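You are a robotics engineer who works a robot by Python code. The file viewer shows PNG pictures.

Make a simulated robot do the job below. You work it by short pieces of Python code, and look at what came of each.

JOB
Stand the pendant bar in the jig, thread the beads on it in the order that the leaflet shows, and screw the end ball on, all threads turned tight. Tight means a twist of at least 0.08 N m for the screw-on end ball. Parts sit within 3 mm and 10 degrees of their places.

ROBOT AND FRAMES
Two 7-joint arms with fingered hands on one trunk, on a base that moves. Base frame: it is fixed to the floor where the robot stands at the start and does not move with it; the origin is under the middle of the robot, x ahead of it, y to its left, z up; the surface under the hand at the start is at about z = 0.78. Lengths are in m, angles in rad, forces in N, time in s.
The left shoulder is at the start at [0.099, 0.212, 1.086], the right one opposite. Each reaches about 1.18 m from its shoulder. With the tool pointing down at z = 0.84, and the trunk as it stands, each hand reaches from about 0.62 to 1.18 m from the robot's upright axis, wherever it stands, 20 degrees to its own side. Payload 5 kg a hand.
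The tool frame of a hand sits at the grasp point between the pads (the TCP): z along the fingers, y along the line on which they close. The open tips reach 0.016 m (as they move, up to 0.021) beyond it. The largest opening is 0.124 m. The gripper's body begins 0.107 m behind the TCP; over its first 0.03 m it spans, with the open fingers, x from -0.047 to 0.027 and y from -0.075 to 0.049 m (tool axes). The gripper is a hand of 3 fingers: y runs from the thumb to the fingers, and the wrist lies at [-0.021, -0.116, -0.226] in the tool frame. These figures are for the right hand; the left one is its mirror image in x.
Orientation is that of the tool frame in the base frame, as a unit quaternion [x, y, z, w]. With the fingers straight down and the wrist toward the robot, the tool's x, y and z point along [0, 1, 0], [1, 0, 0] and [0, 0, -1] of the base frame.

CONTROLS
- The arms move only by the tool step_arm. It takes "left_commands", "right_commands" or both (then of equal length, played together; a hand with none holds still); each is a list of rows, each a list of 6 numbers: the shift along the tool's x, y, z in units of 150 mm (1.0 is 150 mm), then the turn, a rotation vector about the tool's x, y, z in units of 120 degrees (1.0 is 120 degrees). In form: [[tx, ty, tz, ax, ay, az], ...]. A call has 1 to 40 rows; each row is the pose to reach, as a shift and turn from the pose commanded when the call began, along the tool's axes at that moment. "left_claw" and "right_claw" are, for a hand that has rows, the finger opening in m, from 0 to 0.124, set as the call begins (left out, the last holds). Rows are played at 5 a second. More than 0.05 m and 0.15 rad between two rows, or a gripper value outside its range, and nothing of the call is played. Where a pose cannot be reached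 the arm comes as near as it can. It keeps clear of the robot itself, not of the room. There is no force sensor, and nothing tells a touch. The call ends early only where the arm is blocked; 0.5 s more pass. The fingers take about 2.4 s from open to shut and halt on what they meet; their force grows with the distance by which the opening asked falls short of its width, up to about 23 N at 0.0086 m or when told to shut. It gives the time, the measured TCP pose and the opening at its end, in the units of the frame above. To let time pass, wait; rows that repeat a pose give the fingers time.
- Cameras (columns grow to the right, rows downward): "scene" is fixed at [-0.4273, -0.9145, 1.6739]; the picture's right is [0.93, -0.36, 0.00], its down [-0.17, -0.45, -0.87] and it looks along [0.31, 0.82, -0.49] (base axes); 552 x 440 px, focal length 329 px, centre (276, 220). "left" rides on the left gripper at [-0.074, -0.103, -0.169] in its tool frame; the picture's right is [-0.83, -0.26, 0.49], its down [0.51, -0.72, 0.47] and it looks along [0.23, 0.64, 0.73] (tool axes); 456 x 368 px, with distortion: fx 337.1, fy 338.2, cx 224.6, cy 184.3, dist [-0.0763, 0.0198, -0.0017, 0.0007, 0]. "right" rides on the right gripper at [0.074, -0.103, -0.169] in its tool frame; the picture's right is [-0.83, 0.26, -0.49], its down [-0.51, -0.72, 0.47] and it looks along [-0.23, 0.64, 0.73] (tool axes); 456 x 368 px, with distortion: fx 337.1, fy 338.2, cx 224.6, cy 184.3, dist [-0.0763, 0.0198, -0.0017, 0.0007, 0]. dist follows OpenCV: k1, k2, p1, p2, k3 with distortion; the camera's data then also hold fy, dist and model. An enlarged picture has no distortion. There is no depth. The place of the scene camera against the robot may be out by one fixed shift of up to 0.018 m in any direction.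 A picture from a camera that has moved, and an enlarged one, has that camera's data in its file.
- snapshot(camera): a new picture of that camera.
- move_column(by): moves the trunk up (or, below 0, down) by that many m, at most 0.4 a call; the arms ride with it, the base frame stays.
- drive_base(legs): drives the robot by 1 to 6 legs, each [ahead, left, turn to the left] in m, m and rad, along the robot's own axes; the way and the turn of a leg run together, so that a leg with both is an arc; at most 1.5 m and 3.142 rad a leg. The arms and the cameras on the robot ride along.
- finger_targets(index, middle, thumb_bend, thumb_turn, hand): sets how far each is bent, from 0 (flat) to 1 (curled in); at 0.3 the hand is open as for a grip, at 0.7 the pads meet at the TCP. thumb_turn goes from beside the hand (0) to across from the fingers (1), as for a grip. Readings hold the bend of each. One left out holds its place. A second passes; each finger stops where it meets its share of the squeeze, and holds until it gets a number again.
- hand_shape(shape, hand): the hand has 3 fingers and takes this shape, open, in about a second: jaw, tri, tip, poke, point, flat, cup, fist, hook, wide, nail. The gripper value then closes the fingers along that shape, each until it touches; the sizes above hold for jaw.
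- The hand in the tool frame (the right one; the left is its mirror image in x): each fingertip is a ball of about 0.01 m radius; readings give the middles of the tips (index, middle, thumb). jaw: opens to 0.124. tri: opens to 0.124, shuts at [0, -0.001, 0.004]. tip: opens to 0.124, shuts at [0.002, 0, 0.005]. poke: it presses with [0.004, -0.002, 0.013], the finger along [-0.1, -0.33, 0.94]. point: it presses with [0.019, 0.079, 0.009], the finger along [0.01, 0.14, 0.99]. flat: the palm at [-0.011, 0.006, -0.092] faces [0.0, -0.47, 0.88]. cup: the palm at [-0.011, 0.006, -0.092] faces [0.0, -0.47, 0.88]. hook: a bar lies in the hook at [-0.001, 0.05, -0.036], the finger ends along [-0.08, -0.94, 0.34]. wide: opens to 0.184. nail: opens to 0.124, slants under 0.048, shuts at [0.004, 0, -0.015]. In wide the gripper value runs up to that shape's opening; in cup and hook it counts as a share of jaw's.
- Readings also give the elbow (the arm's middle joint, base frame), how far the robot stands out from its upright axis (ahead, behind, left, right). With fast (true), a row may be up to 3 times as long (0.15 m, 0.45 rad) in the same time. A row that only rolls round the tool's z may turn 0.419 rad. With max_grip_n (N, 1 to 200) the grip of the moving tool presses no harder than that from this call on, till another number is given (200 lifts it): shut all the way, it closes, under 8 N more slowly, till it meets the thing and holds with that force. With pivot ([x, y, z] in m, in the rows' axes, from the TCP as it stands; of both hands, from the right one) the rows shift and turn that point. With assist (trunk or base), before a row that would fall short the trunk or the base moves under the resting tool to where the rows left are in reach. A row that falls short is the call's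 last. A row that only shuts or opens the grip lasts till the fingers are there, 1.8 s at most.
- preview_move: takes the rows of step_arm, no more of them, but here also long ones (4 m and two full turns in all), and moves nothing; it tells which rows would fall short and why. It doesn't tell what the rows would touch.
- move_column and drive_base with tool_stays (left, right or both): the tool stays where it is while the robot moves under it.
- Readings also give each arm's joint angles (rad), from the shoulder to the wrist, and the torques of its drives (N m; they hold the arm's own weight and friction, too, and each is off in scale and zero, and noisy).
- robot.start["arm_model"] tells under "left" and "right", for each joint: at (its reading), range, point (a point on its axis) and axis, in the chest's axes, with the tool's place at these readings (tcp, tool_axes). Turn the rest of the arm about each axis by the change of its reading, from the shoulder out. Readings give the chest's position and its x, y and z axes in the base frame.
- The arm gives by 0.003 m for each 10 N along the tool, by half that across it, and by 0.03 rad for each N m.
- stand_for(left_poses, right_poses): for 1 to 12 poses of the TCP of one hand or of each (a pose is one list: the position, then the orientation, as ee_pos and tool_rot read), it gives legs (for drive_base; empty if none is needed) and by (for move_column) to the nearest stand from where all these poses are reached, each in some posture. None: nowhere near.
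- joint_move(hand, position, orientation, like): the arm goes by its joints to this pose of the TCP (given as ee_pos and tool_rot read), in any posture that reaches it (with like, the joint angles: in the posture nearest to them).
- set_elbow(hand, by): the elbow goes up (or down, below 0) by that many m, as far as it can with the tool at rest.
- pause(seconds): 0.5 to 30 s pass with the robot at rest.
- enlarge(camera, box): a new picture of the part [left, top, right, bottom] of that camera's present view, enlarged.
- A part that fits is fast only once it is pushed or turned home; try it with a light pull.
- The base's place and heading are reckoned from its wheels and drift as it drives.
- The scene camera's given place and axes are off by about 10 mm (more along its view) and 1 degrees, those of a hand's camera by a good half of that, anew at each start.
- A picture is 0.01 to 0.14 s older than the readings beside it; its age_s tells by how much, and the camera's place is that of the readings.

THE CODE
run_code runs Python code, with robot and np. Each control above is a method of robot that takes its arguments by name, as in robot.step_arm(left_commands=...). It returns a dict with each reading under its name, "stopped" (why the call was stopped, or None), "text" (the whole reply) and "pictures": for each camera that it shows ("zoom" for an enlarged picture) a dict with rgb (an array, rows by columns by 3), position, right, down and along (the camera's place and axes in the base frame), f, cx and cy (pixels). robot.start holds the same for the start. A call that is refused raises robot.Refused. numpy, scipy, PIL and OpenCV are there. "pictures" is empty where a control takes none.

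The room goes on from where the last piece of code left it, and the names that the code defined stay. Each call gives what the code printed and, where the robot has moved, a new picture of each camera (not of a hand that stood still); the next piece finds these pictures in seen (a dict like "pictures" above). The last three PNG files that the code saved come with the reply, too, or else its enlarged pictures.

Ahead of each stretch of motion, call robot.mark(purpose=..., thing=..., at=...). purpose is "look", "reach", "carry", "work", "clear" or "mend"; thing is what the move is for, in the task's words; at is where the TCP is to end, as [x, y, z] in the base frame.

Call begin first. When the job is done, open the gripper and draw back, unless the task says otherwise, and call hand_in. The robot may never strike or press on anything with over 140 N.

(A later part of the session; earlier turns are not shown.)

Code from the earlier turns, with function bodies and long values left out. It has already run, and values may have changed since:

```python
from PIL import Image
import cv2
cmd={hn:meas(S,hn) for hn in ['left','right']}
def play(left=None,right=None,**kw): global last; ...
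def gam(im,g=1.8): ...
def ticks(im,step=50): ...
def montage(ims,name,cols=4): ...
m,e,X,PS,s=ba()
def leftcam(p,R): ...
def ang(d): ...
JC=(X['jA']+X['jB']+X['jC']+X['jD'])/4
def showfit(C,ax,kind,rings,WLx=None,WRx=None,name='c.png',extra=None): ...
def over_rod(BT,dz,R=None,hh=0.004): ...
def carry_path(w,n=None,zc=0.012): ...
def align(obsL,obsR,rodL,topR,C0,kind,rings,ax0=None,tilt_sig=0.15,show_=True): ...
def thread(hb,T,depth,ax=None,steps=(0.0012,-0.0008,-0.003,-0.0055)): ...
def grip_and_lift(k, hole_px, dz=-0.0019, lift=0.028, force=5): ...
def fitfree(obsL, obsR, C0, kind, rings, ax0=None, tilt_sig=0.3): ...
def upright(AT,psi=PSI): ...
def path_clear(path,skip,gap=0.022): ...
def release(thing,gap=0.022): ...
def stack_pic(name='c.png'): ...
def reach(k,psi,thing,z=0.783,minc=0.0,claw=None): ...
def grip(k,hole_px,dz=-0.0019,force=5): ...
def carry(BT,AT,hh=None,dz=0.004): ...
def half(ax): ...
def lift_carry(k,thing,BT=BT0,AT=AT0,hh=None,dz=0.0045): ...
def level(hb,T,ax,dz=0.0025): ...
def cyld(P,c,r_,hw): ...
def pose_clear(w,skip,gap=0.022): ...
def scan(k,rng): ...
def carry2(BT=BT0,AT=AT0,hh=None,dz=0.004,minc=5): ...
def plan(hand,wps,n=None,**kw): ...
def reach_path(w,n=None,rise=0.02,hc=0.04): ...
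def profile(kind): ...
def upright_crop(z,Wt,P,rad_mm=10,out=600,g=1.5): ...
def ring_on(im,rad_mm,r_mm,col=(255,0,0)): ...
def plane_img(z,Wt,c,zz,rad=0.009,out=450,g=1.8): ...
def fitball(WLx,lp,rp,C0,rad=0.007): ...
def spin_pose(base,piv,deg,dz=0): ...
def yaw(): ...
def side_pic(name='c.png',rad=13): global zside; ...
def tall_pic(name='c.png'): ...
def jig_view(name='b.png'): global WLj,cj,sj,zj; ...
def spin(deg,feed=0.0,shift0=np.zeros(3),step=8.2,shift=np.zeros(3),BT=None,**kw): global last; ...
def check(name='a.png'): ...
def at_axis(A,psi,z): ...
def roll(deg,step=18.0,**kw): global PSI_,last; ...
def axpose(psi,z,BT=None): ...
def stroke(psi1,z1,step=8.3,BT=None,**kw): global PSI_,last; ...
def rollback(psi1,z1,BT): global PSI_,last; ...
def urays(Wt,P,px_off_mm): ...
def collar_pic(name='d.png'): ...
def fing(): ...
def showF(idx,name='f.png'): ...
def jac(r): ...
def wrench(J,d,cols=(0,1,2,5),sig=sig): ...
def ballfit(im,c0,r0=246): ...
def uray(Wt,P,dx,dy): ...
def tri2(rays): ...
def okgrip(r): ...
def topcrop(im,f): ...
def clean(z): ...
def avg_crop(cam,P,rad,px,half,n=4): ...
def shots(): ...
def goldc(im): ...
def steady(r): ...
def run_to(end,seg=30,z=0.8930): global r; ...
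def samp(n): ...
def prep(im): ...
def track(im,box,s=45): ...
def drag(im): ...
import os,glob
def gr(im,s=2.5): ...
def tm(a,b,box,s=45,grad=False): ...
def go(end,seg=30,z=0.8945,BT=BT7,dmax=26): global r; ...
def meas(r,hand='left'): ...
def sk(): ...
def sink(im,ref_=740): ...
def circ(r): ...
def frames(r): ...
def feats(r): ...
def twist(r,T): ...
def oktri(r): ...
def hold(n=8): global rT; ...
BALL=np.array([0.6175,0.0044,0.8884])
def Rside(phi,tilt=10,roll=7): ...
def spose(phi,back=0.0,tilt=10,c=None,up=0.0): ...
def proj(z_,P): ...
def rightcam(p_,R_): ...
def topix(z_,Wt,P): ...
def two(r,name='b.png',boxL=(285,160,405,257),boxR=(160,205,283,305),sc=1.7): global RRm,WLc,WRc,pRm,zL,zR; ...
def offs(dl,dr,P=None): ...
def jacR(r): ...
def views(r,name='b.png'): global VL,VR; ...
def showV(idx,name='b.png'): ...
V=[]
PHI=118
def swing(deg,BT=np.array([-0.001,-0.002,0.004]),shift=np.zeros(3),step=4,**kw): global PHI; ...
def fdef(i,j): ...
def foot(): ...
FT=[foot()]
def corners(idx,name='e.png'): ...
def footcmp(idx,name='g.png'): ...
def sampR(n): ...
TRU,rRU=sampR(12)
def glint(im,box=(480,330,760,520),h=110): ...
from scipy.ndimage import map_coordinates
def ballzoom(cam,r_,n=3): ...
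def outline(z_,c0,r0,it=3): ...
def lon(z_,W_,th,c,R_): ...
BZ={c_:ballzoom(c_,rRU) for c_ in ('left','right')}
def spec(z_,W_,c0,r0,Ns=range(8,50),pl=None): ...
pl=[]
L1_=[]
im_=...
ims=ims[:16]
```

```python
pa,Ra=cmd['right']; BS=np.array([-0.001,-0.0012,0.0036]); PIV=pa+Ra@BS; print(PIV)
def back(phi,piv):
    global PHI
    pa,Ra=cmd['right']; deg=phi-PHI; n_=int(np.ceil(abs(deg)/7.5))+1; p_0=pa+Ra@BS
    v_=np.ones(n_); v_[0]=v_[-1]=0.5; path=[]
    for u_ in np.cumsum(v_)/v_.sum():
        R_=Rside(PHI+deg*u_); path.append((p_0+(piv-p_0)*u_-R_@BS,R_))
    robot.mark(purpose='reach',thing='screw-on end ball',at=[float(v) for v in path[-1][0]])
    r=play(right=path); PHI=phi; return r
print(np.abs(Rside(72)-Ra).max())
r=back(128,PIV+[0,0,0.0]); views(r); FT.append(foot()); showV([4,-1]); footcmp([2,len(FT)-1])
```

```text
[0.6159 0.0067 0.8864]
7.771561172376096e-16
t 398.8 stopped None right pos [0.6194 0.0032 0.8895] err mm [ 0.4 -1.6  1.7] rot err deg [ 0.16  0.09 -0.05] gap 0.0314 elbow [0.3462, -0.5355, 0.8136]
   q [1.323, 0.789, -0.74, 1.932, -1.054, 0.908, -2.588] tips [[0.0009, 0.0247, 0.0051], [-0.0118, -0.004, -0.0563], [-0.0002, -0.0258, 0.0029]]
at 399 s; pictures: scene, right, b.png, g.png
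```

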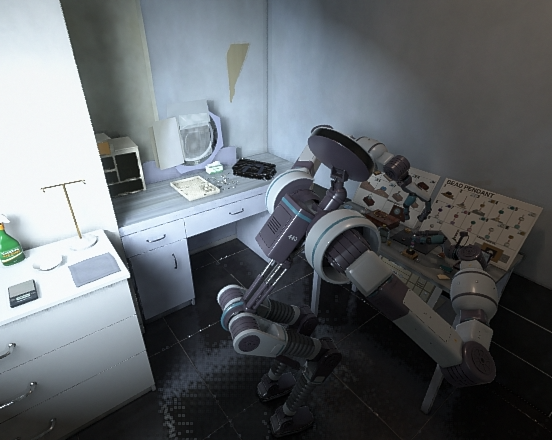

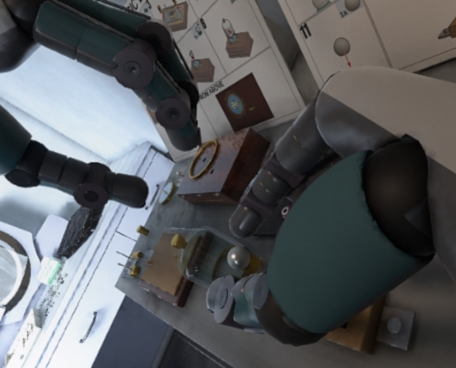

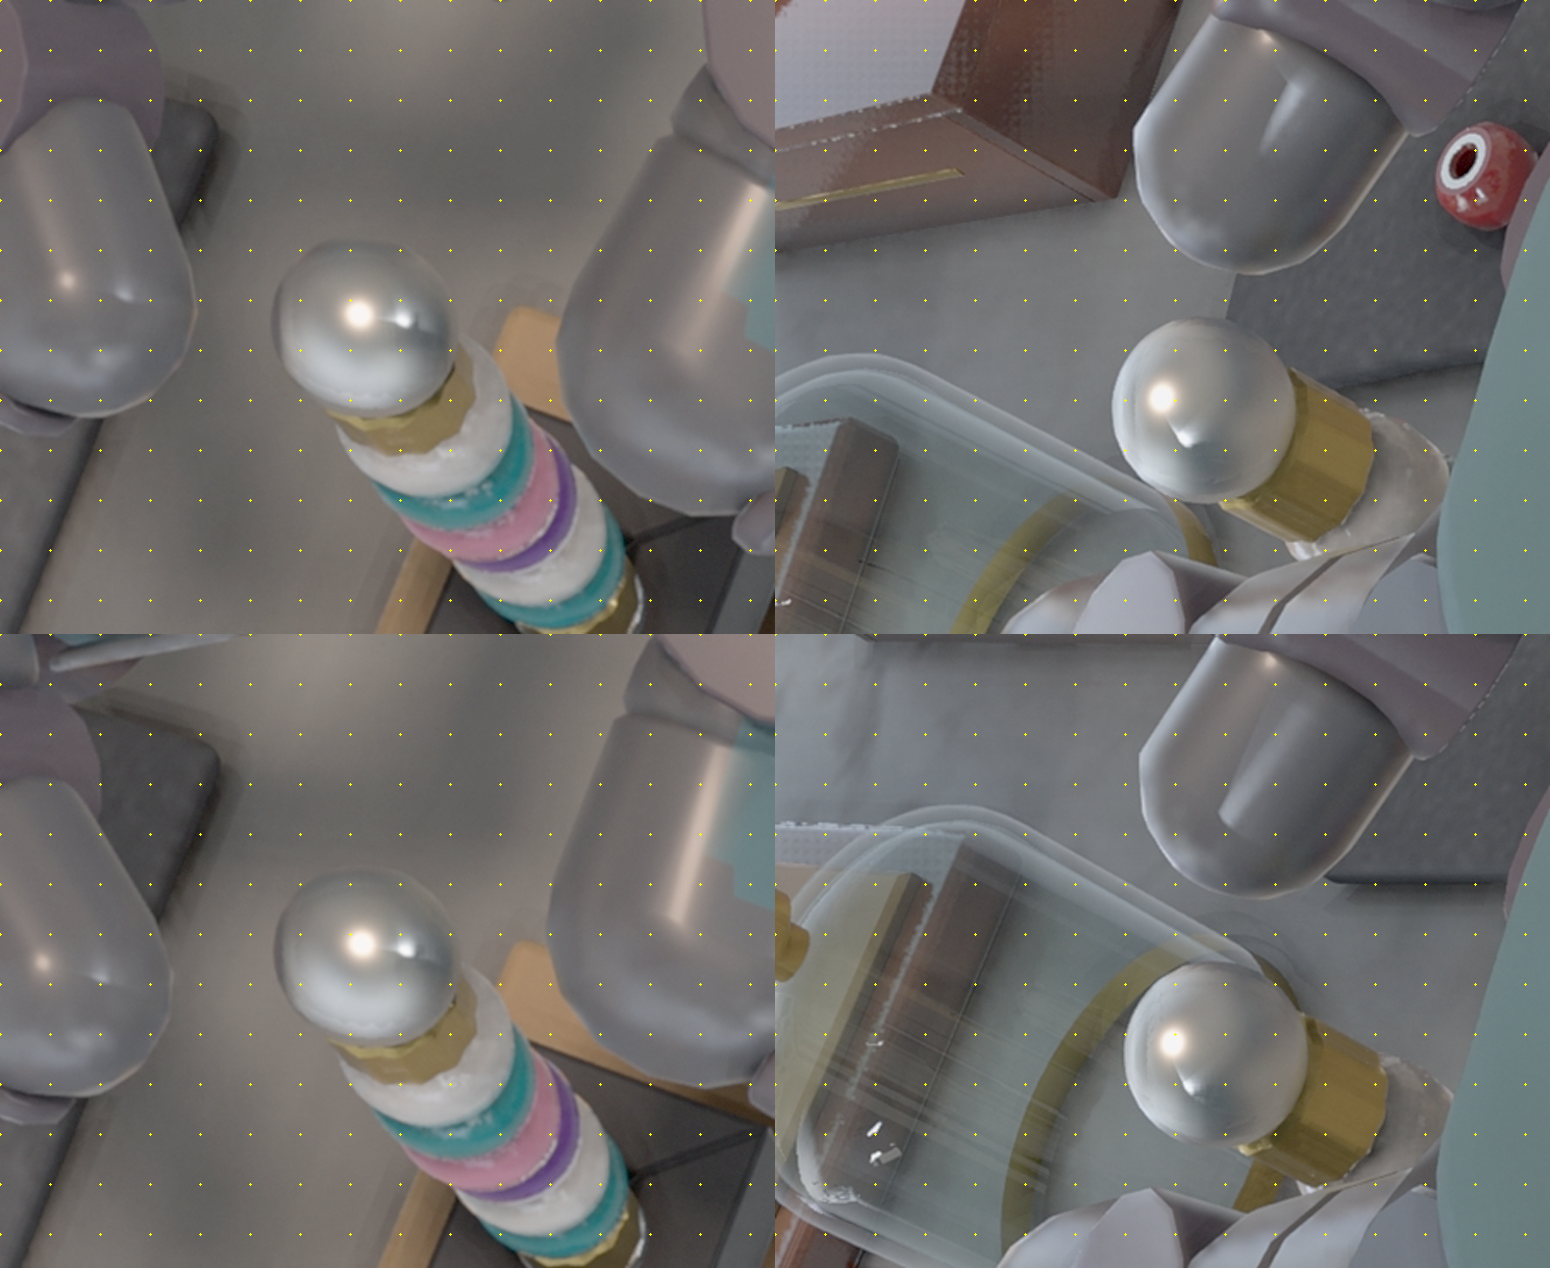

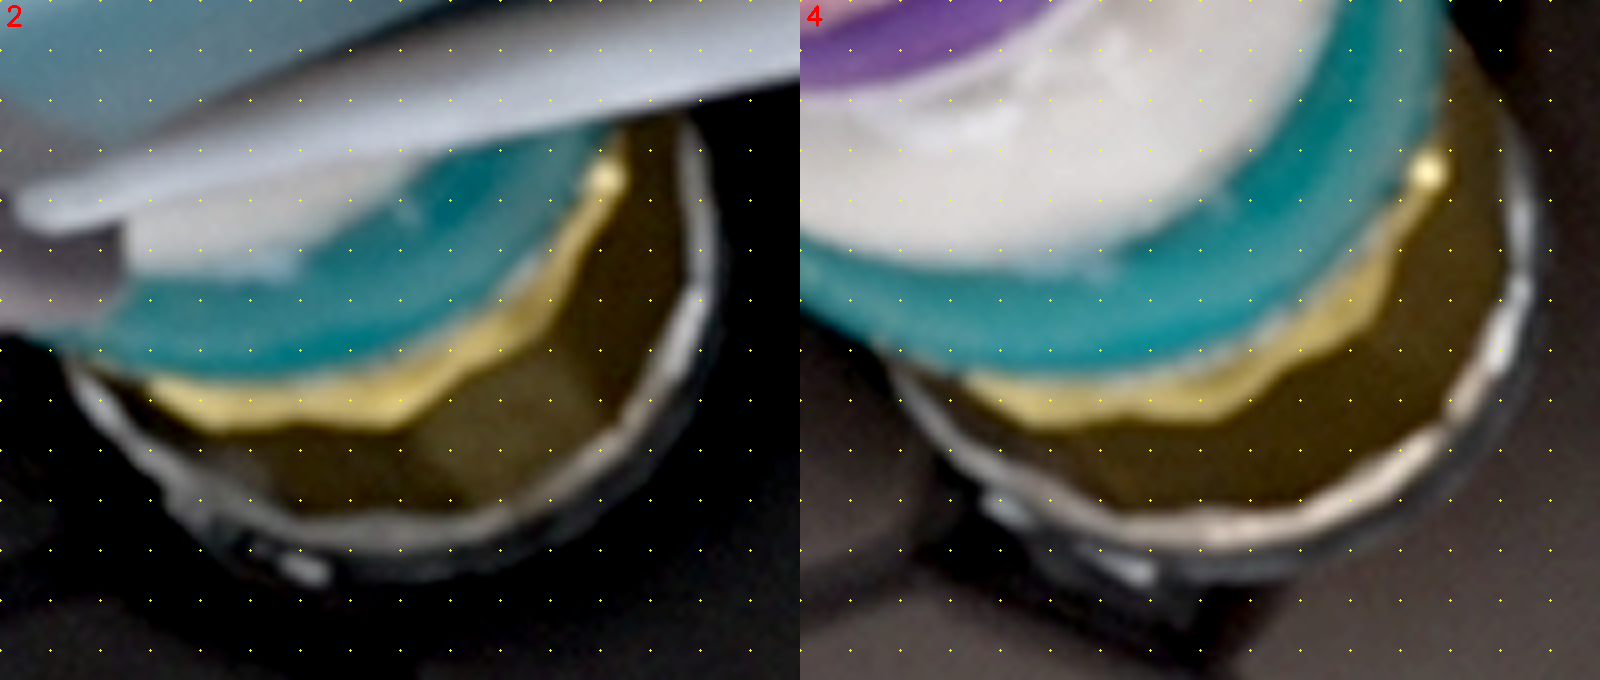

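```python
pa,Ra=cmd['right']; pb=pa+Ra@np.array([-0.0022,0.0006,0.0019])
robot.mark(purpose='reach',thing='screw-on end ball',at=[float(v) for v in pb])
r=play(right=[((pa+pb)/2,Ra),(pb,Ra)]); views(r); showV([4,-1])
BZ128=ballzoom('right',r); BZL1=ballzoom('left',r)
```

```text
t 399.4 stopped None right pos [0.6185 0.0054 0.8849] err mm [ 0.1 -0.8 -0.4] rot err deg [ 0.04  0.05 -0.01] gap 0.0314 elbow [0.346, -0.5364, 0.8116]
   q [1.319, 0.787, -0.742, 1.932, -1.059, 0.904, -2.588] tips [[0.0009, 0.0247, 0.0051], [-0.0118, -0.004, -0.0563], [-0.0002, -0.0258, 0.0029]]
at 399 s; pictures: scene, right, b.png
```

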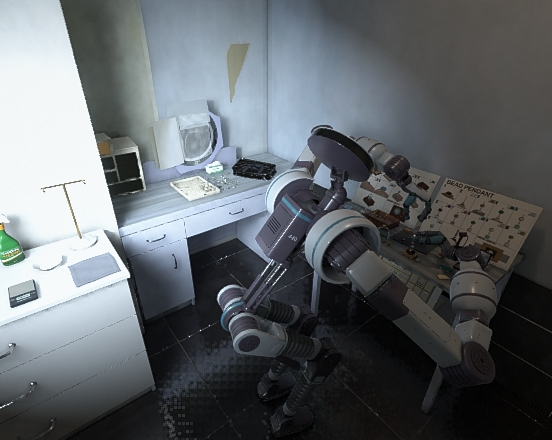

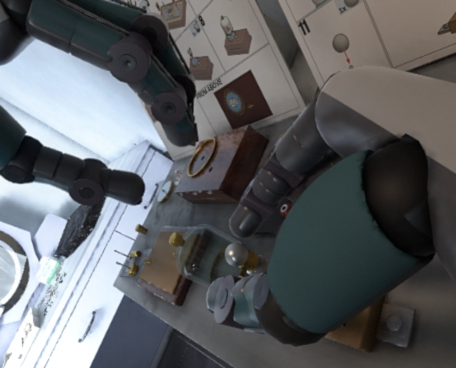

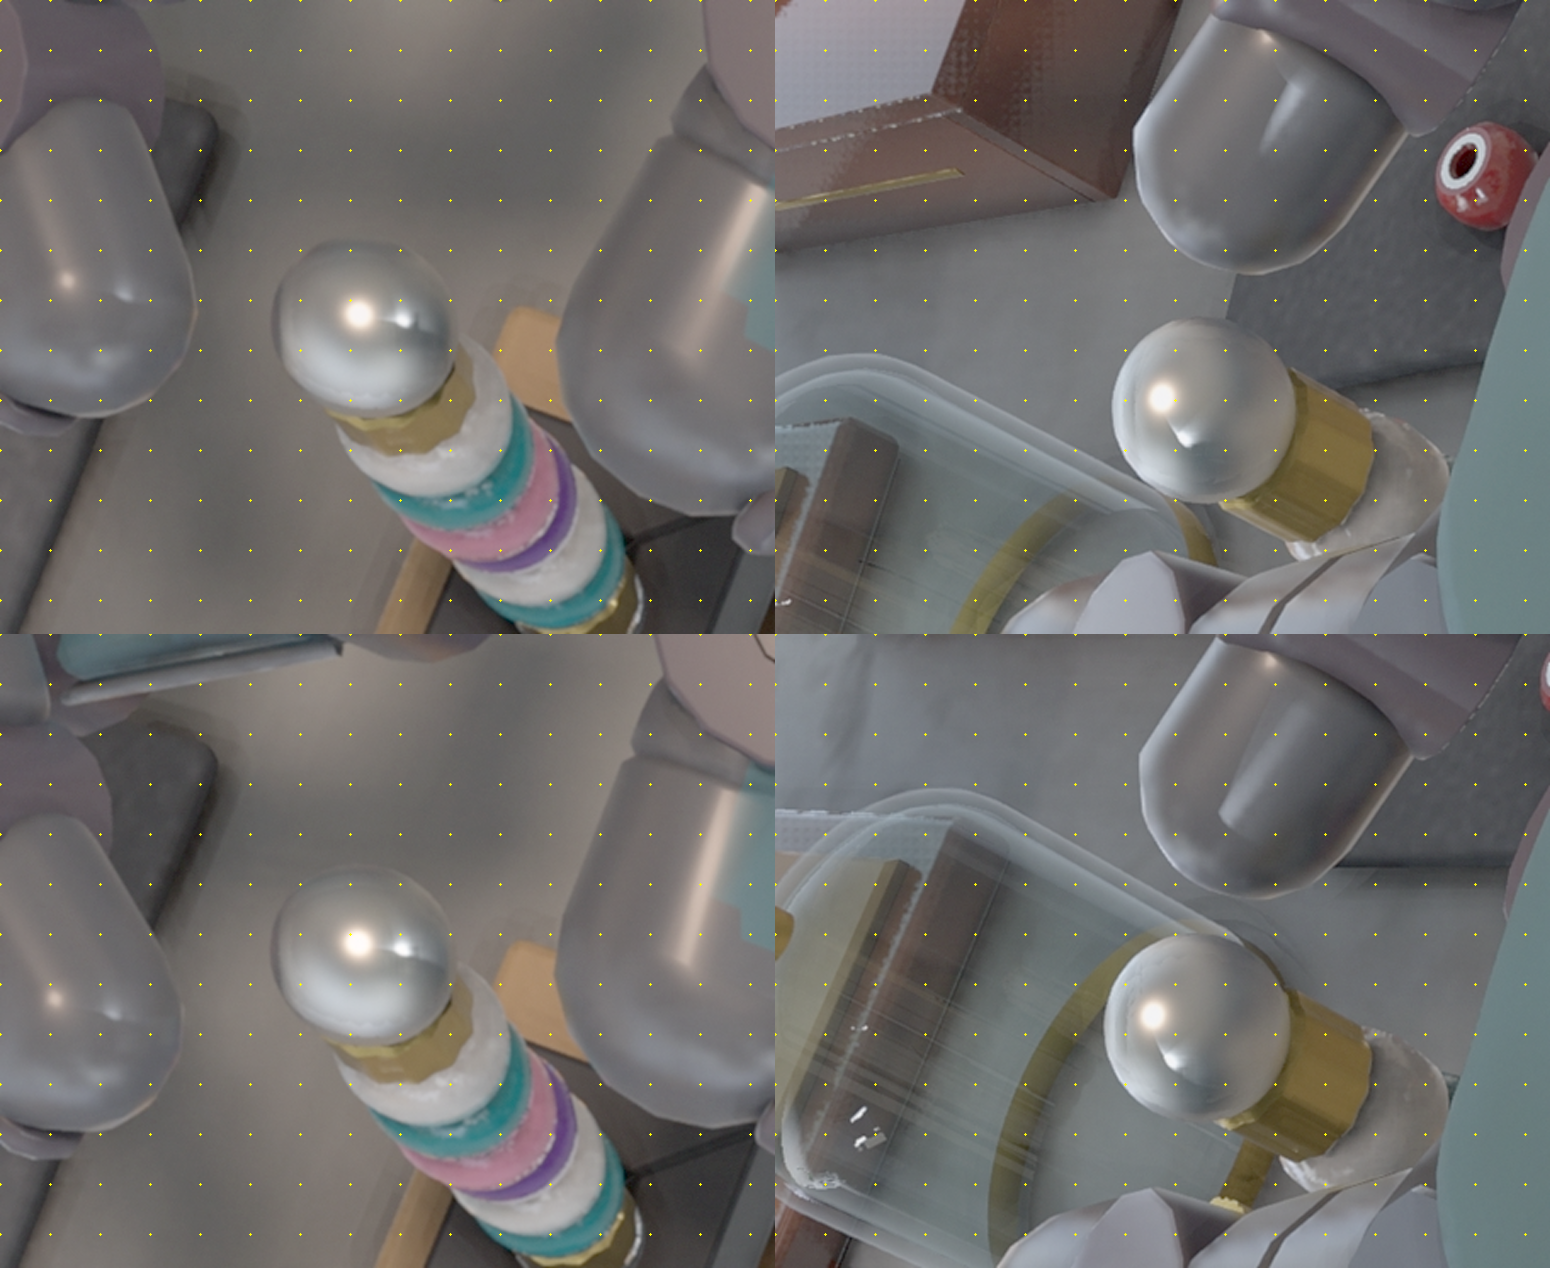

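```python
pa,Ra=cmd['right']; pb=pa+Ra@np.array([0.0004,0.0,-0.0005])
robot.mark(purpose='reach',thing='screw-on end ball',at=[float(v) for v in pb])
r=play(right=[(pb,Ra)]); views(r)
r=play(right=[(pb,Ra)],right_claw=0.0,max_grip_n=4); views(r); showV([5,-2,-1])
```

```text
t 399.9 stopped None right pos [0.6184 0.0037 0.8862] err mm [-0.3 -2.2  0.4] rot err deg [-0.03  0.08 -0.09] gap 0.0314 elbow [0.3465, -0.5332, 0.8157]
   q [1.319, 0.789, -0.74, 1.932, -1.058, 0.906, -2.588] tips [[0.0009, 0.0247, 0.0051], [-0.0118, -0.004, -0.0563], [-0.0002, -0.0258, 0.0029]]
t 401.4 stopped None right pos [0.6184 0.0037 0.8861] err mm [-0.3 -2.2  0.3] rot err deg [-0.03  0.08 -0.09] gap 0.0124 elbow [0.3465, -0.5332, 0.8157]
   q [1.319, 0.789, -0.74, 1.932, -1.058, 0.906, -2.588] tips [[0.0034, 0.0139, 0.0046], [-0.0123, -0.0042, -0.0604], [-0.0003, -0.0156, 0.0023]]
at 401 s; pictures: scene, right, b.png
```

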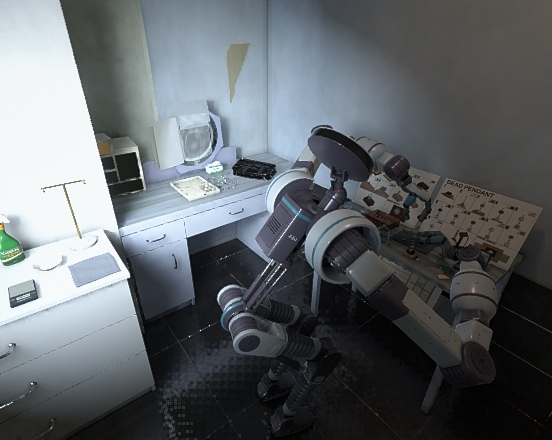

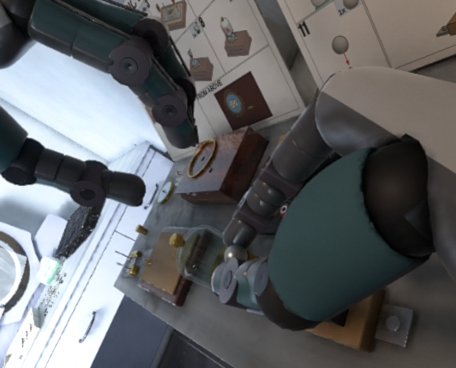

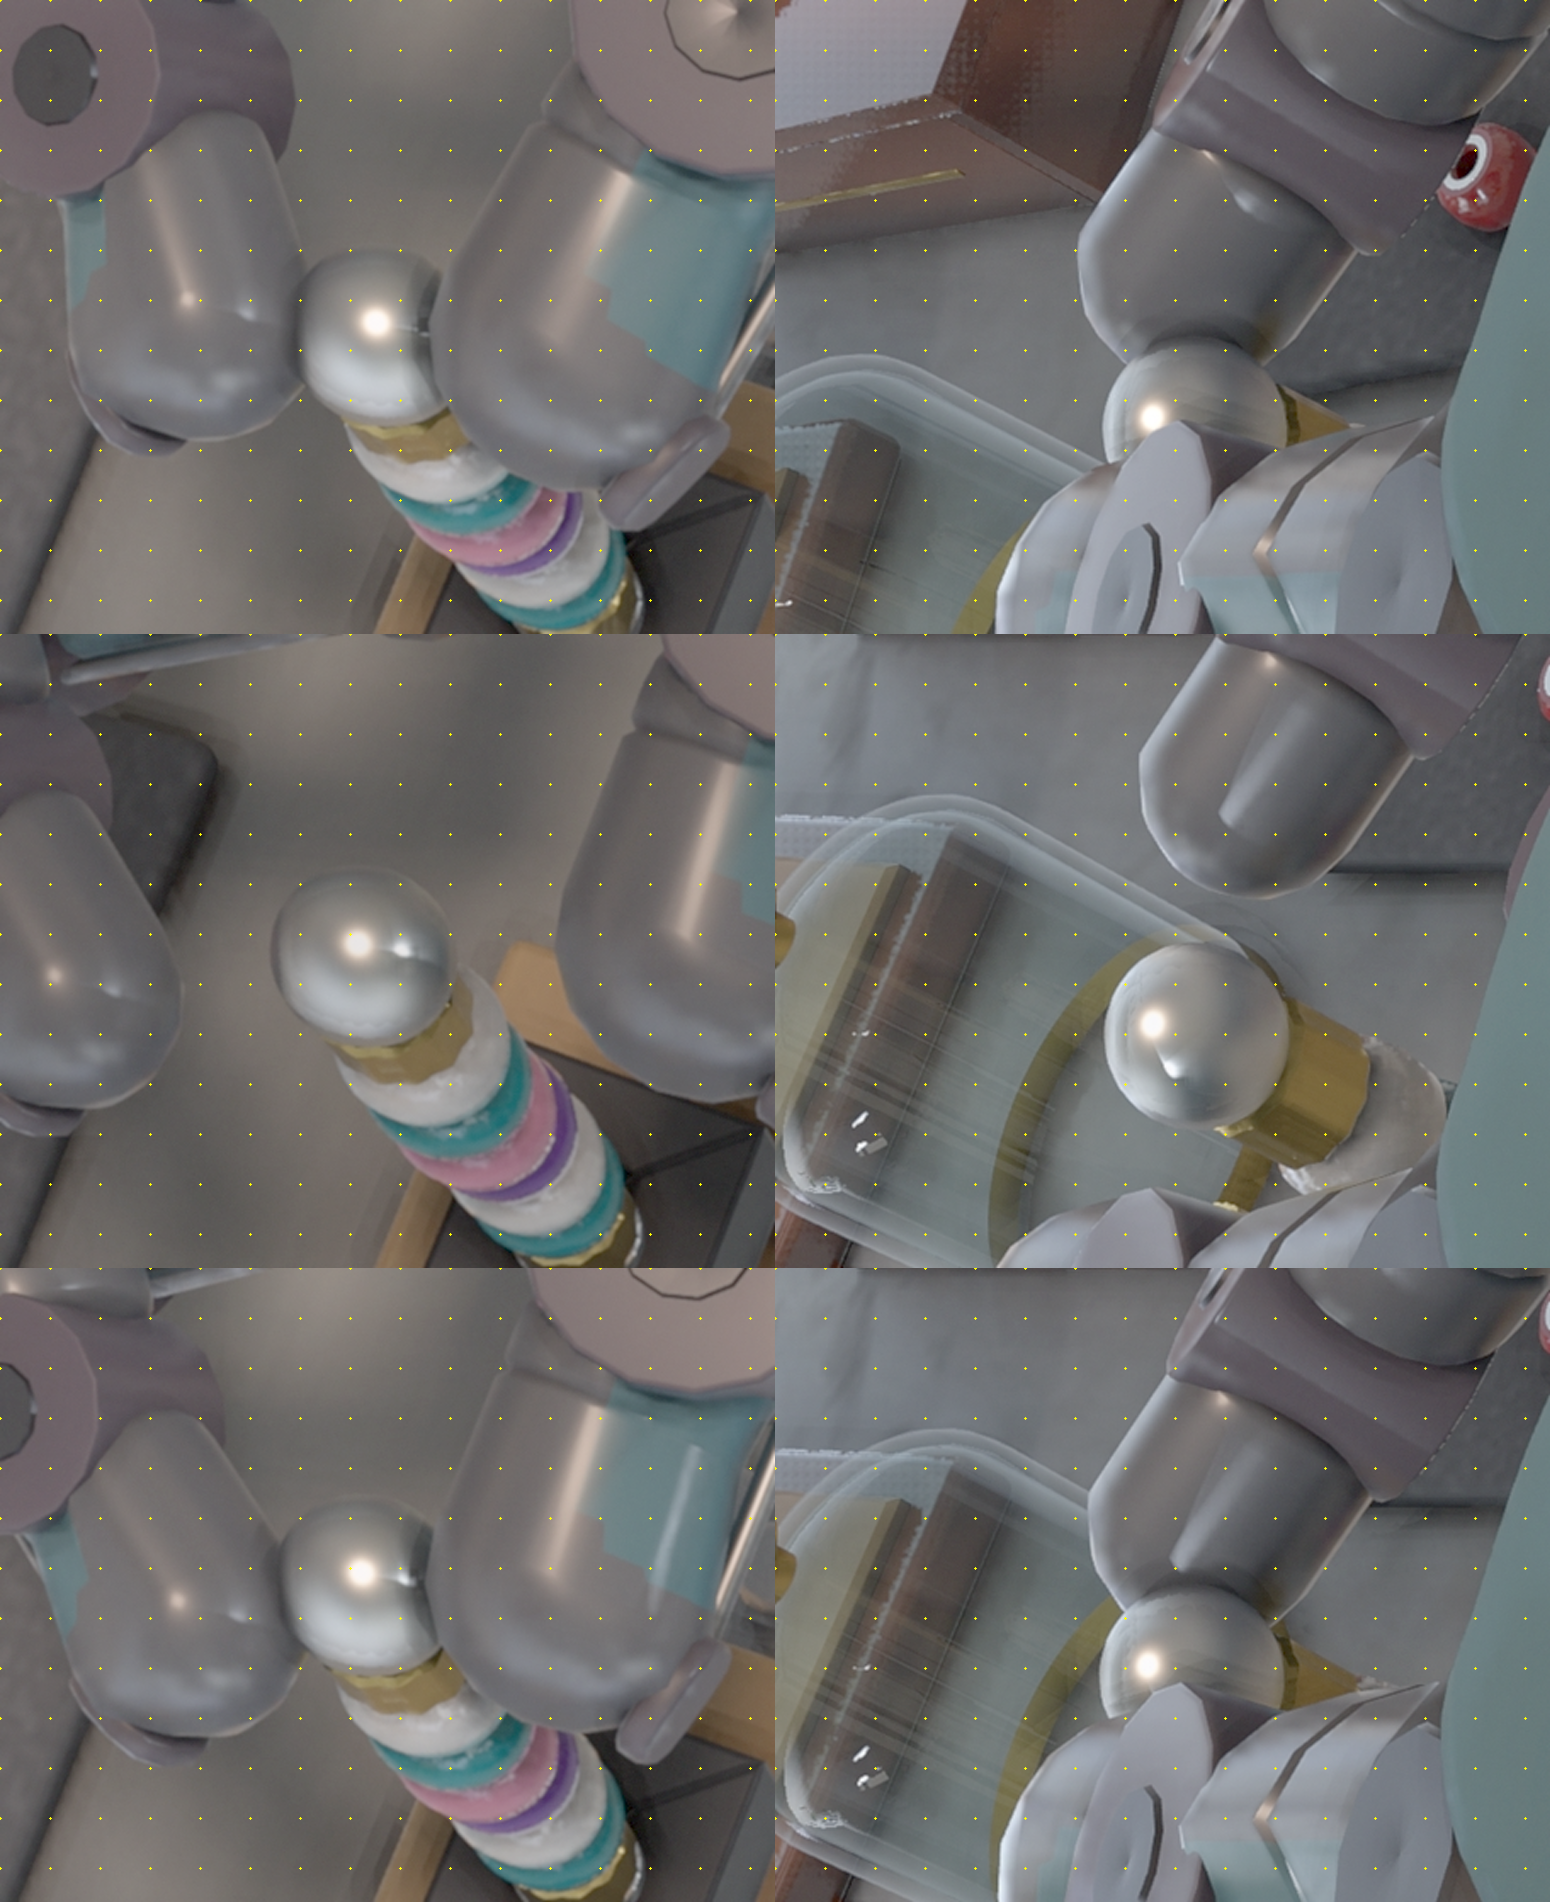

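```python
def hl(i=-1):
    g_=gr(V[i][0],3)[220:480,260:480]; j,k=np.unravel_index(np.argmax(g_),g_.shape); return np.array([k+260,j+220])
def rball(i,j=-1):
    return np.round(tm(V[i][1],V[j][1],(318,350,400,430),40,True),1)
h0=hl(-2)
robot.mark(purpose='work',thing='screw-on end ball',at=[float(v) for v in cmd['right'][0]])
r=play(right=[cmd['right']],max_grip_n=8.5); views(r); print(hl()-h0)
def okR(r):
    t_=np.array(r['right_fingertips']); return t_[0,1]-t_[2,1]>0.0245 and r['stopped'] is None and np.linalg.norm(hl()-h0)<32
if okR(r):
    r=play(right=[cmd['right']],max_grip_n=13); views(r); print(hl()-h0); iV=len(V)-1; FT.append(foot())
    if okR(r):
        r=swing(-14,BT=np.array([0,-0.0008,0.0036]),step=4.7); FT.append(foot()); print(hl()-h0,fdef(iV,-1),rball(iV))
showV([-2,-1])
```

```text
t 402.2 stopped None right pos [0.6186 0.0035 0.8861] err mm [-0.1 -2.4  0.3] rot err deg [-0.03  0.08 -0.09] gap 0.0004 elbow [0.3465, -0.5332, 0.8157]
   q [1.319, 0.789, -0.74, 1.932, -1.056, 0.906, -2.588] tips [[0.0028, 0.008, 0.0063], [-0.0127, -0.0039, -0.0564], [-0.0005, -0.015, 0.0042]]
[ 29 137]
at 402 s; pictures: scene, right, b.png
```

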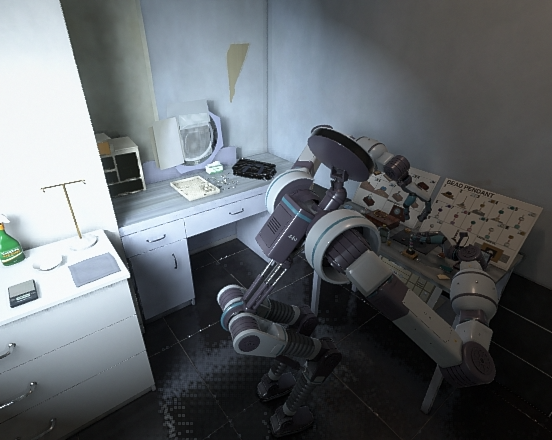

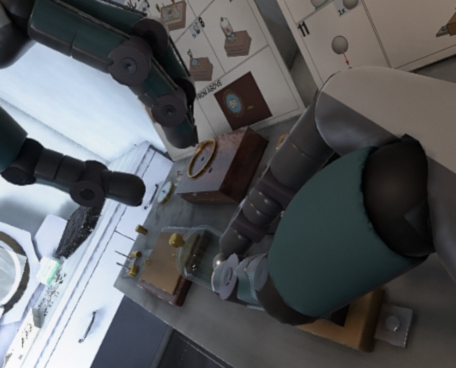

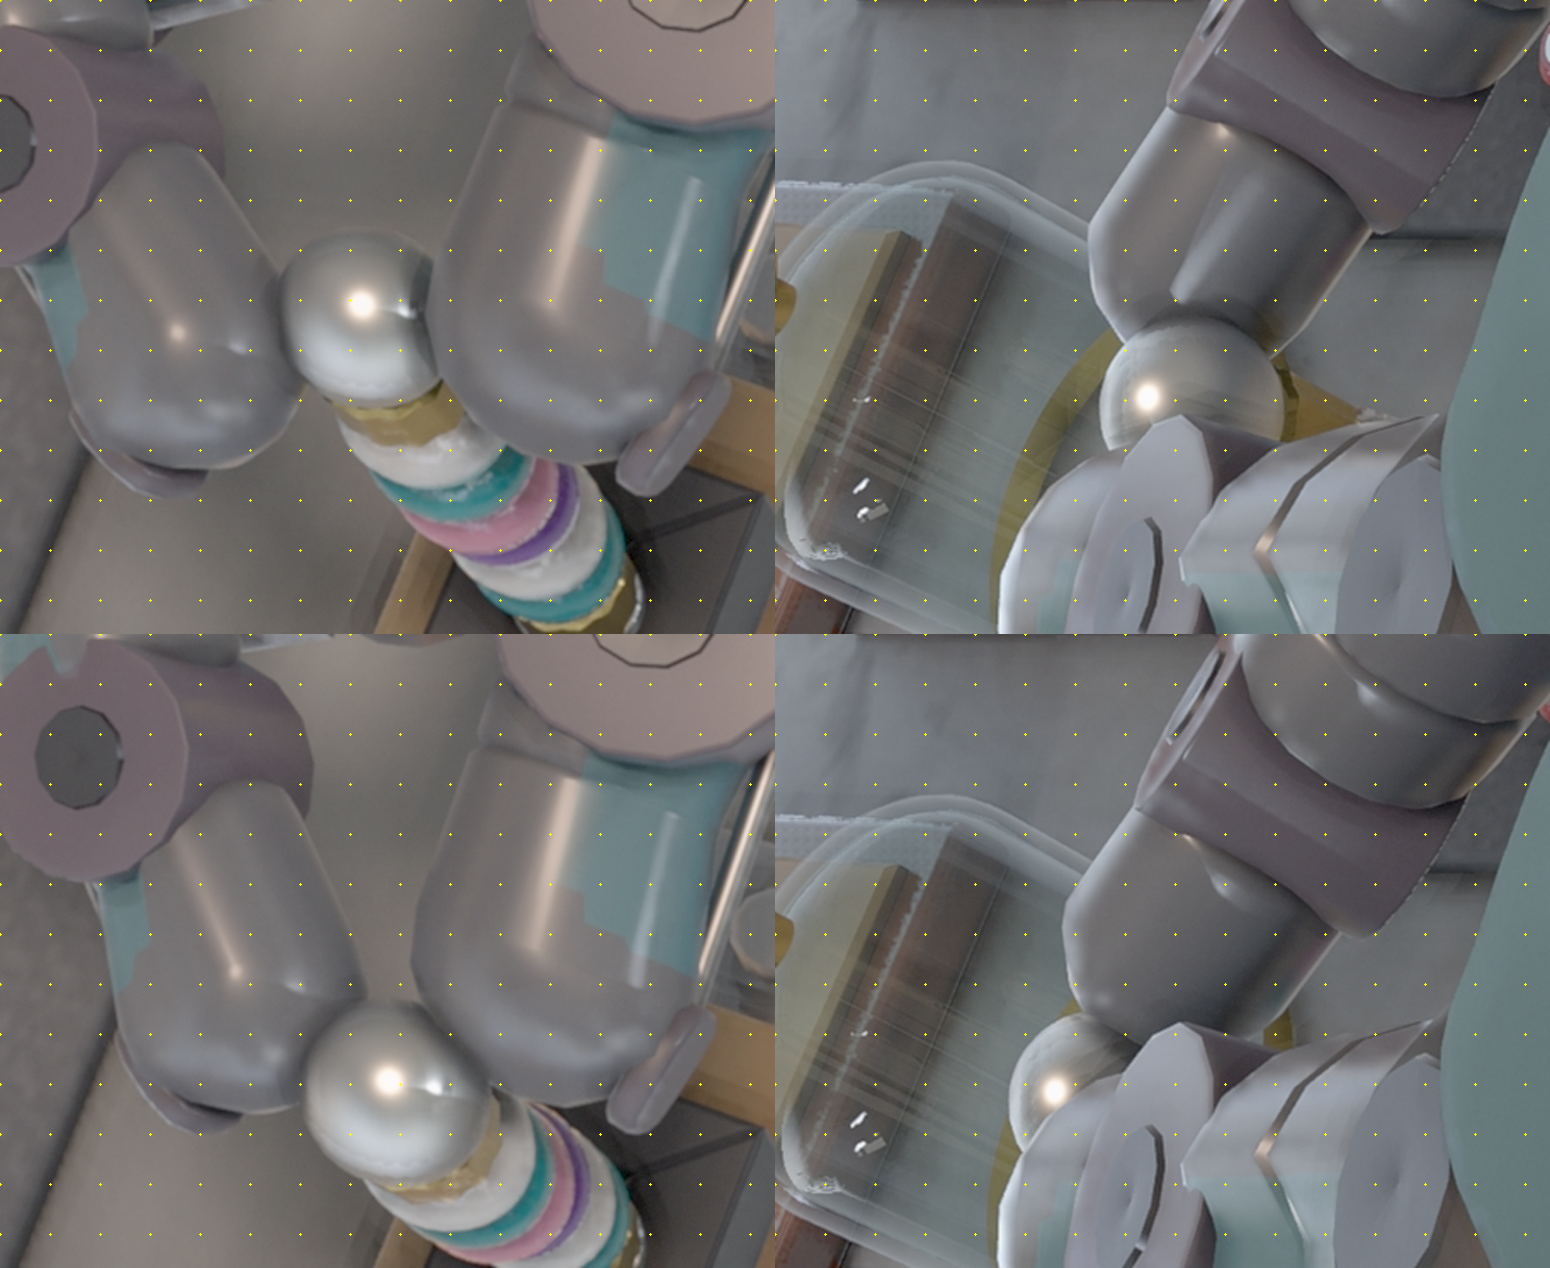

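```python
robot.mark(purpose='mend',thing='pendant bar with end ball',at=[float(x) for x in cmd['right'][0]])
r=play(right=[cmd['right']],right_claw=0.030,max_grip_n=4)
print(r['text'][:1500])
views(r); showV([-1])
```

```text
t 403.3 stopped None right pos [0.6183 0.0038 0.886 ] err mm [-0.4 -2.1  0.2] rot err deg [-0.03  0.08 -0.09] gap 0.0295 elbow [0.3465, -0.5332, 0.8157]
   q [1.319, 0.789, -0.74, 1.932, -1.058, 0.906, -2.588] tips [[0.0015, 0.0239, 0.0052], [-0.0127, -0.0039, -0.0564], [-0.0003, -0.0259, 0.0032]]
clock: 403.3
left_ee_pos: [0.6425, 0.0571, 0.9515]
left_tool_rot: [0.839, 0.545, 0.0, -0.002]
left_finger_gap: 0.0377
left_shape: tri
left_bend: [0.58, 0.58, 0.57, 1.0]
left_fingertips: [[-0.0119, 0.0278, 0.0055], [0.0126, 0.0284, 0.0052], [0.0002, -0.0283, 0.0033]]
left_joint angles: [2.621, 0.848, -1.772, 2.244, 1.286, -1.143, 1.084]
left_joint torques: [33.1, -6.0, 16.13, -3.64, -1.03, 0.93, 0.24]
left_elbow: [0.4209, 0.5463, 1.2016]
right_ee_pos: [0.6183, 0.0038, 0.886]
right_tool_rot: [0.378, 0.666, 0.246, -0.594]
right_finger_gap: 0.0295
right_shape: tip
right_bend: [0.6, 0.93, 0.6, 1.0]
right_fingertips: [[0.0015, 0.0239, 0.0052], [-0.0127, -0.0039, -0.0564], [-0.0003, -0.0259, 0.0032]]
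right_joint angles: [1.319, 0.789, -0.74, 1.932, -1.058, 0.906, -2.588]
right_joint torques: [30.89, 6.4, 13.28, 8.47, 0.8, -0.46, -0.35]
right_elbow: [0.3465, -0.5332, 0.8157]
right joints allow a turn about the tool's z of: [6.283, -0.349]
trunk travel left (down, up): [-0.261, 0.302]
robot x, y, heading: [-0.002, 0.0005, 0.002]
stands out: [0.731, 0.299, 0.63, 0.63]
chest position: [0.0854, 0.0005, 1.0841]
chest axes: [[0.8003, 0.0, -0.5996], [0.0, 1.0, 0.0], [0.5996, 0.0, 0.8003]]
at 403 s; pictures: scene, right, b.png
```

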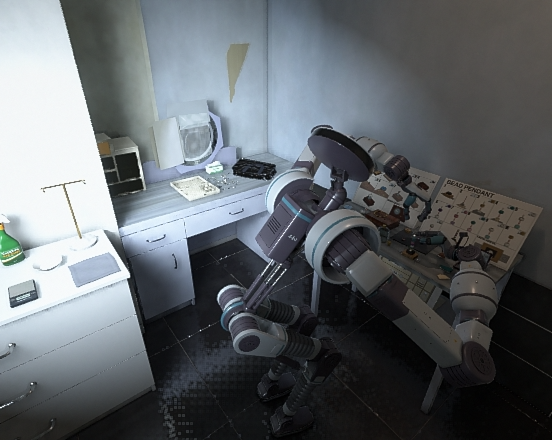

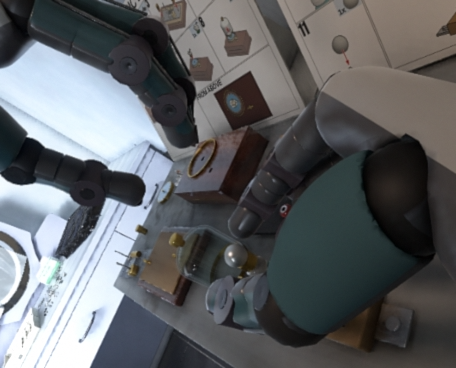

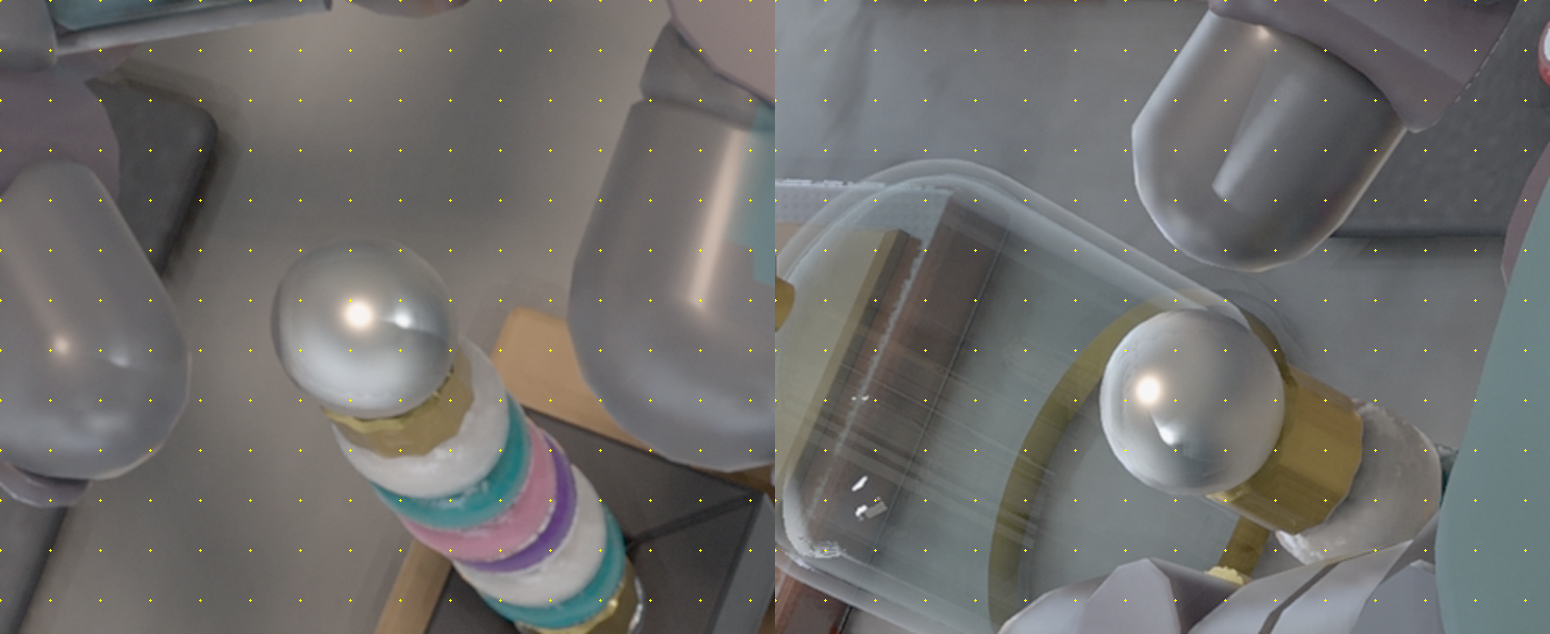

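```python
print(len(V)); 
for i,v in enumerate(V): print(i,np.round(np.array(v[2])[[0,2]]*1000,1).tolist())
im=upright_crop(robot.enlarge(camera='scene',box=[398,228,432,255])['pictures']['zoom'],PS['S'],JC+[0,0,0.042],55,900,1.7)
from PIL import Image
Image.fromarray(np.asarray(im)).save('a.png')
showV([4,5,7],'b.png')
showV([len(V)-4,len(V)-3,len(V)-2],'c.png')
print(PHI,PIV,BS,BALL,h0,hl())
```

```text
20
0 [[2.9, 13.8, 5.8], [-0.6, -16.9, 4.3]]
1 [[4.8, 3.6, 2.1], [-0.6, -8.0, 2.4]]
2 [[1.1, 23.3, 4.2], [0.4, -26.8, 3.2]]
3 [[1.1, 23.3, 4.2], [-0.1, -25.6, 4.4]]
4 [[1.1, 23.3, 4.2], [-0.1, -25.6, 4.4]]
5 [[3.3, 12.9, 5.4], [0.1, -16.9, 4.5]]
6 [[2.1, 11.4, 5.7], [-0.2, -17.3, 2.8]]
7 [[2.1, 11.4, 5.7], [0.2, -15.6, 4.5]]
8 [[3.8, 11.9, 5.7], [0.7, -14.9, 2.9]]
9 [[3.7, 11.8, 5.8], [-0.1, -14.8, 2.7]]
10 [[3.5, 12.7, 5.7], [0.4, -13.7, 2.4]]
11 [[3.5, 12.7, 5.7], [0.4, -13.7, 2.4]]
12 [[3.1, 12.2, 6.0], [-0.4, -14.4, 2.9]]
13 [[0.9, 24.7, 5.1], [-0.2, -25.8, 2.9]]
14 [[0.9, 24.7, 5.1], [-0.2, -25.8, 2.9]]
15 [[0.9, 24.7, 5.1], [-0.2, -25.8, 2.9]]
16 [[0.9, 24.7, 5.1], [-0.2, -25.8, 2.9]]
17 [[3.4, 13.9, 4.6], [-0.3, -15.6, 2.3]]
18 [[2.8, 8.0, 6.3], [-0.5, -15.0, 4.2]]
19 [[1.5, 23.9, 5.2], [-0.3, -25.9, 3.2]]
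128 [0.6159 0.0067 0.8864] [-0.001  -0.0012  0.0036] [0.6175 0.0044 0.8884] [359 310] [358 314]
at 403 s; pictures: a.png, b.png, c.png
```

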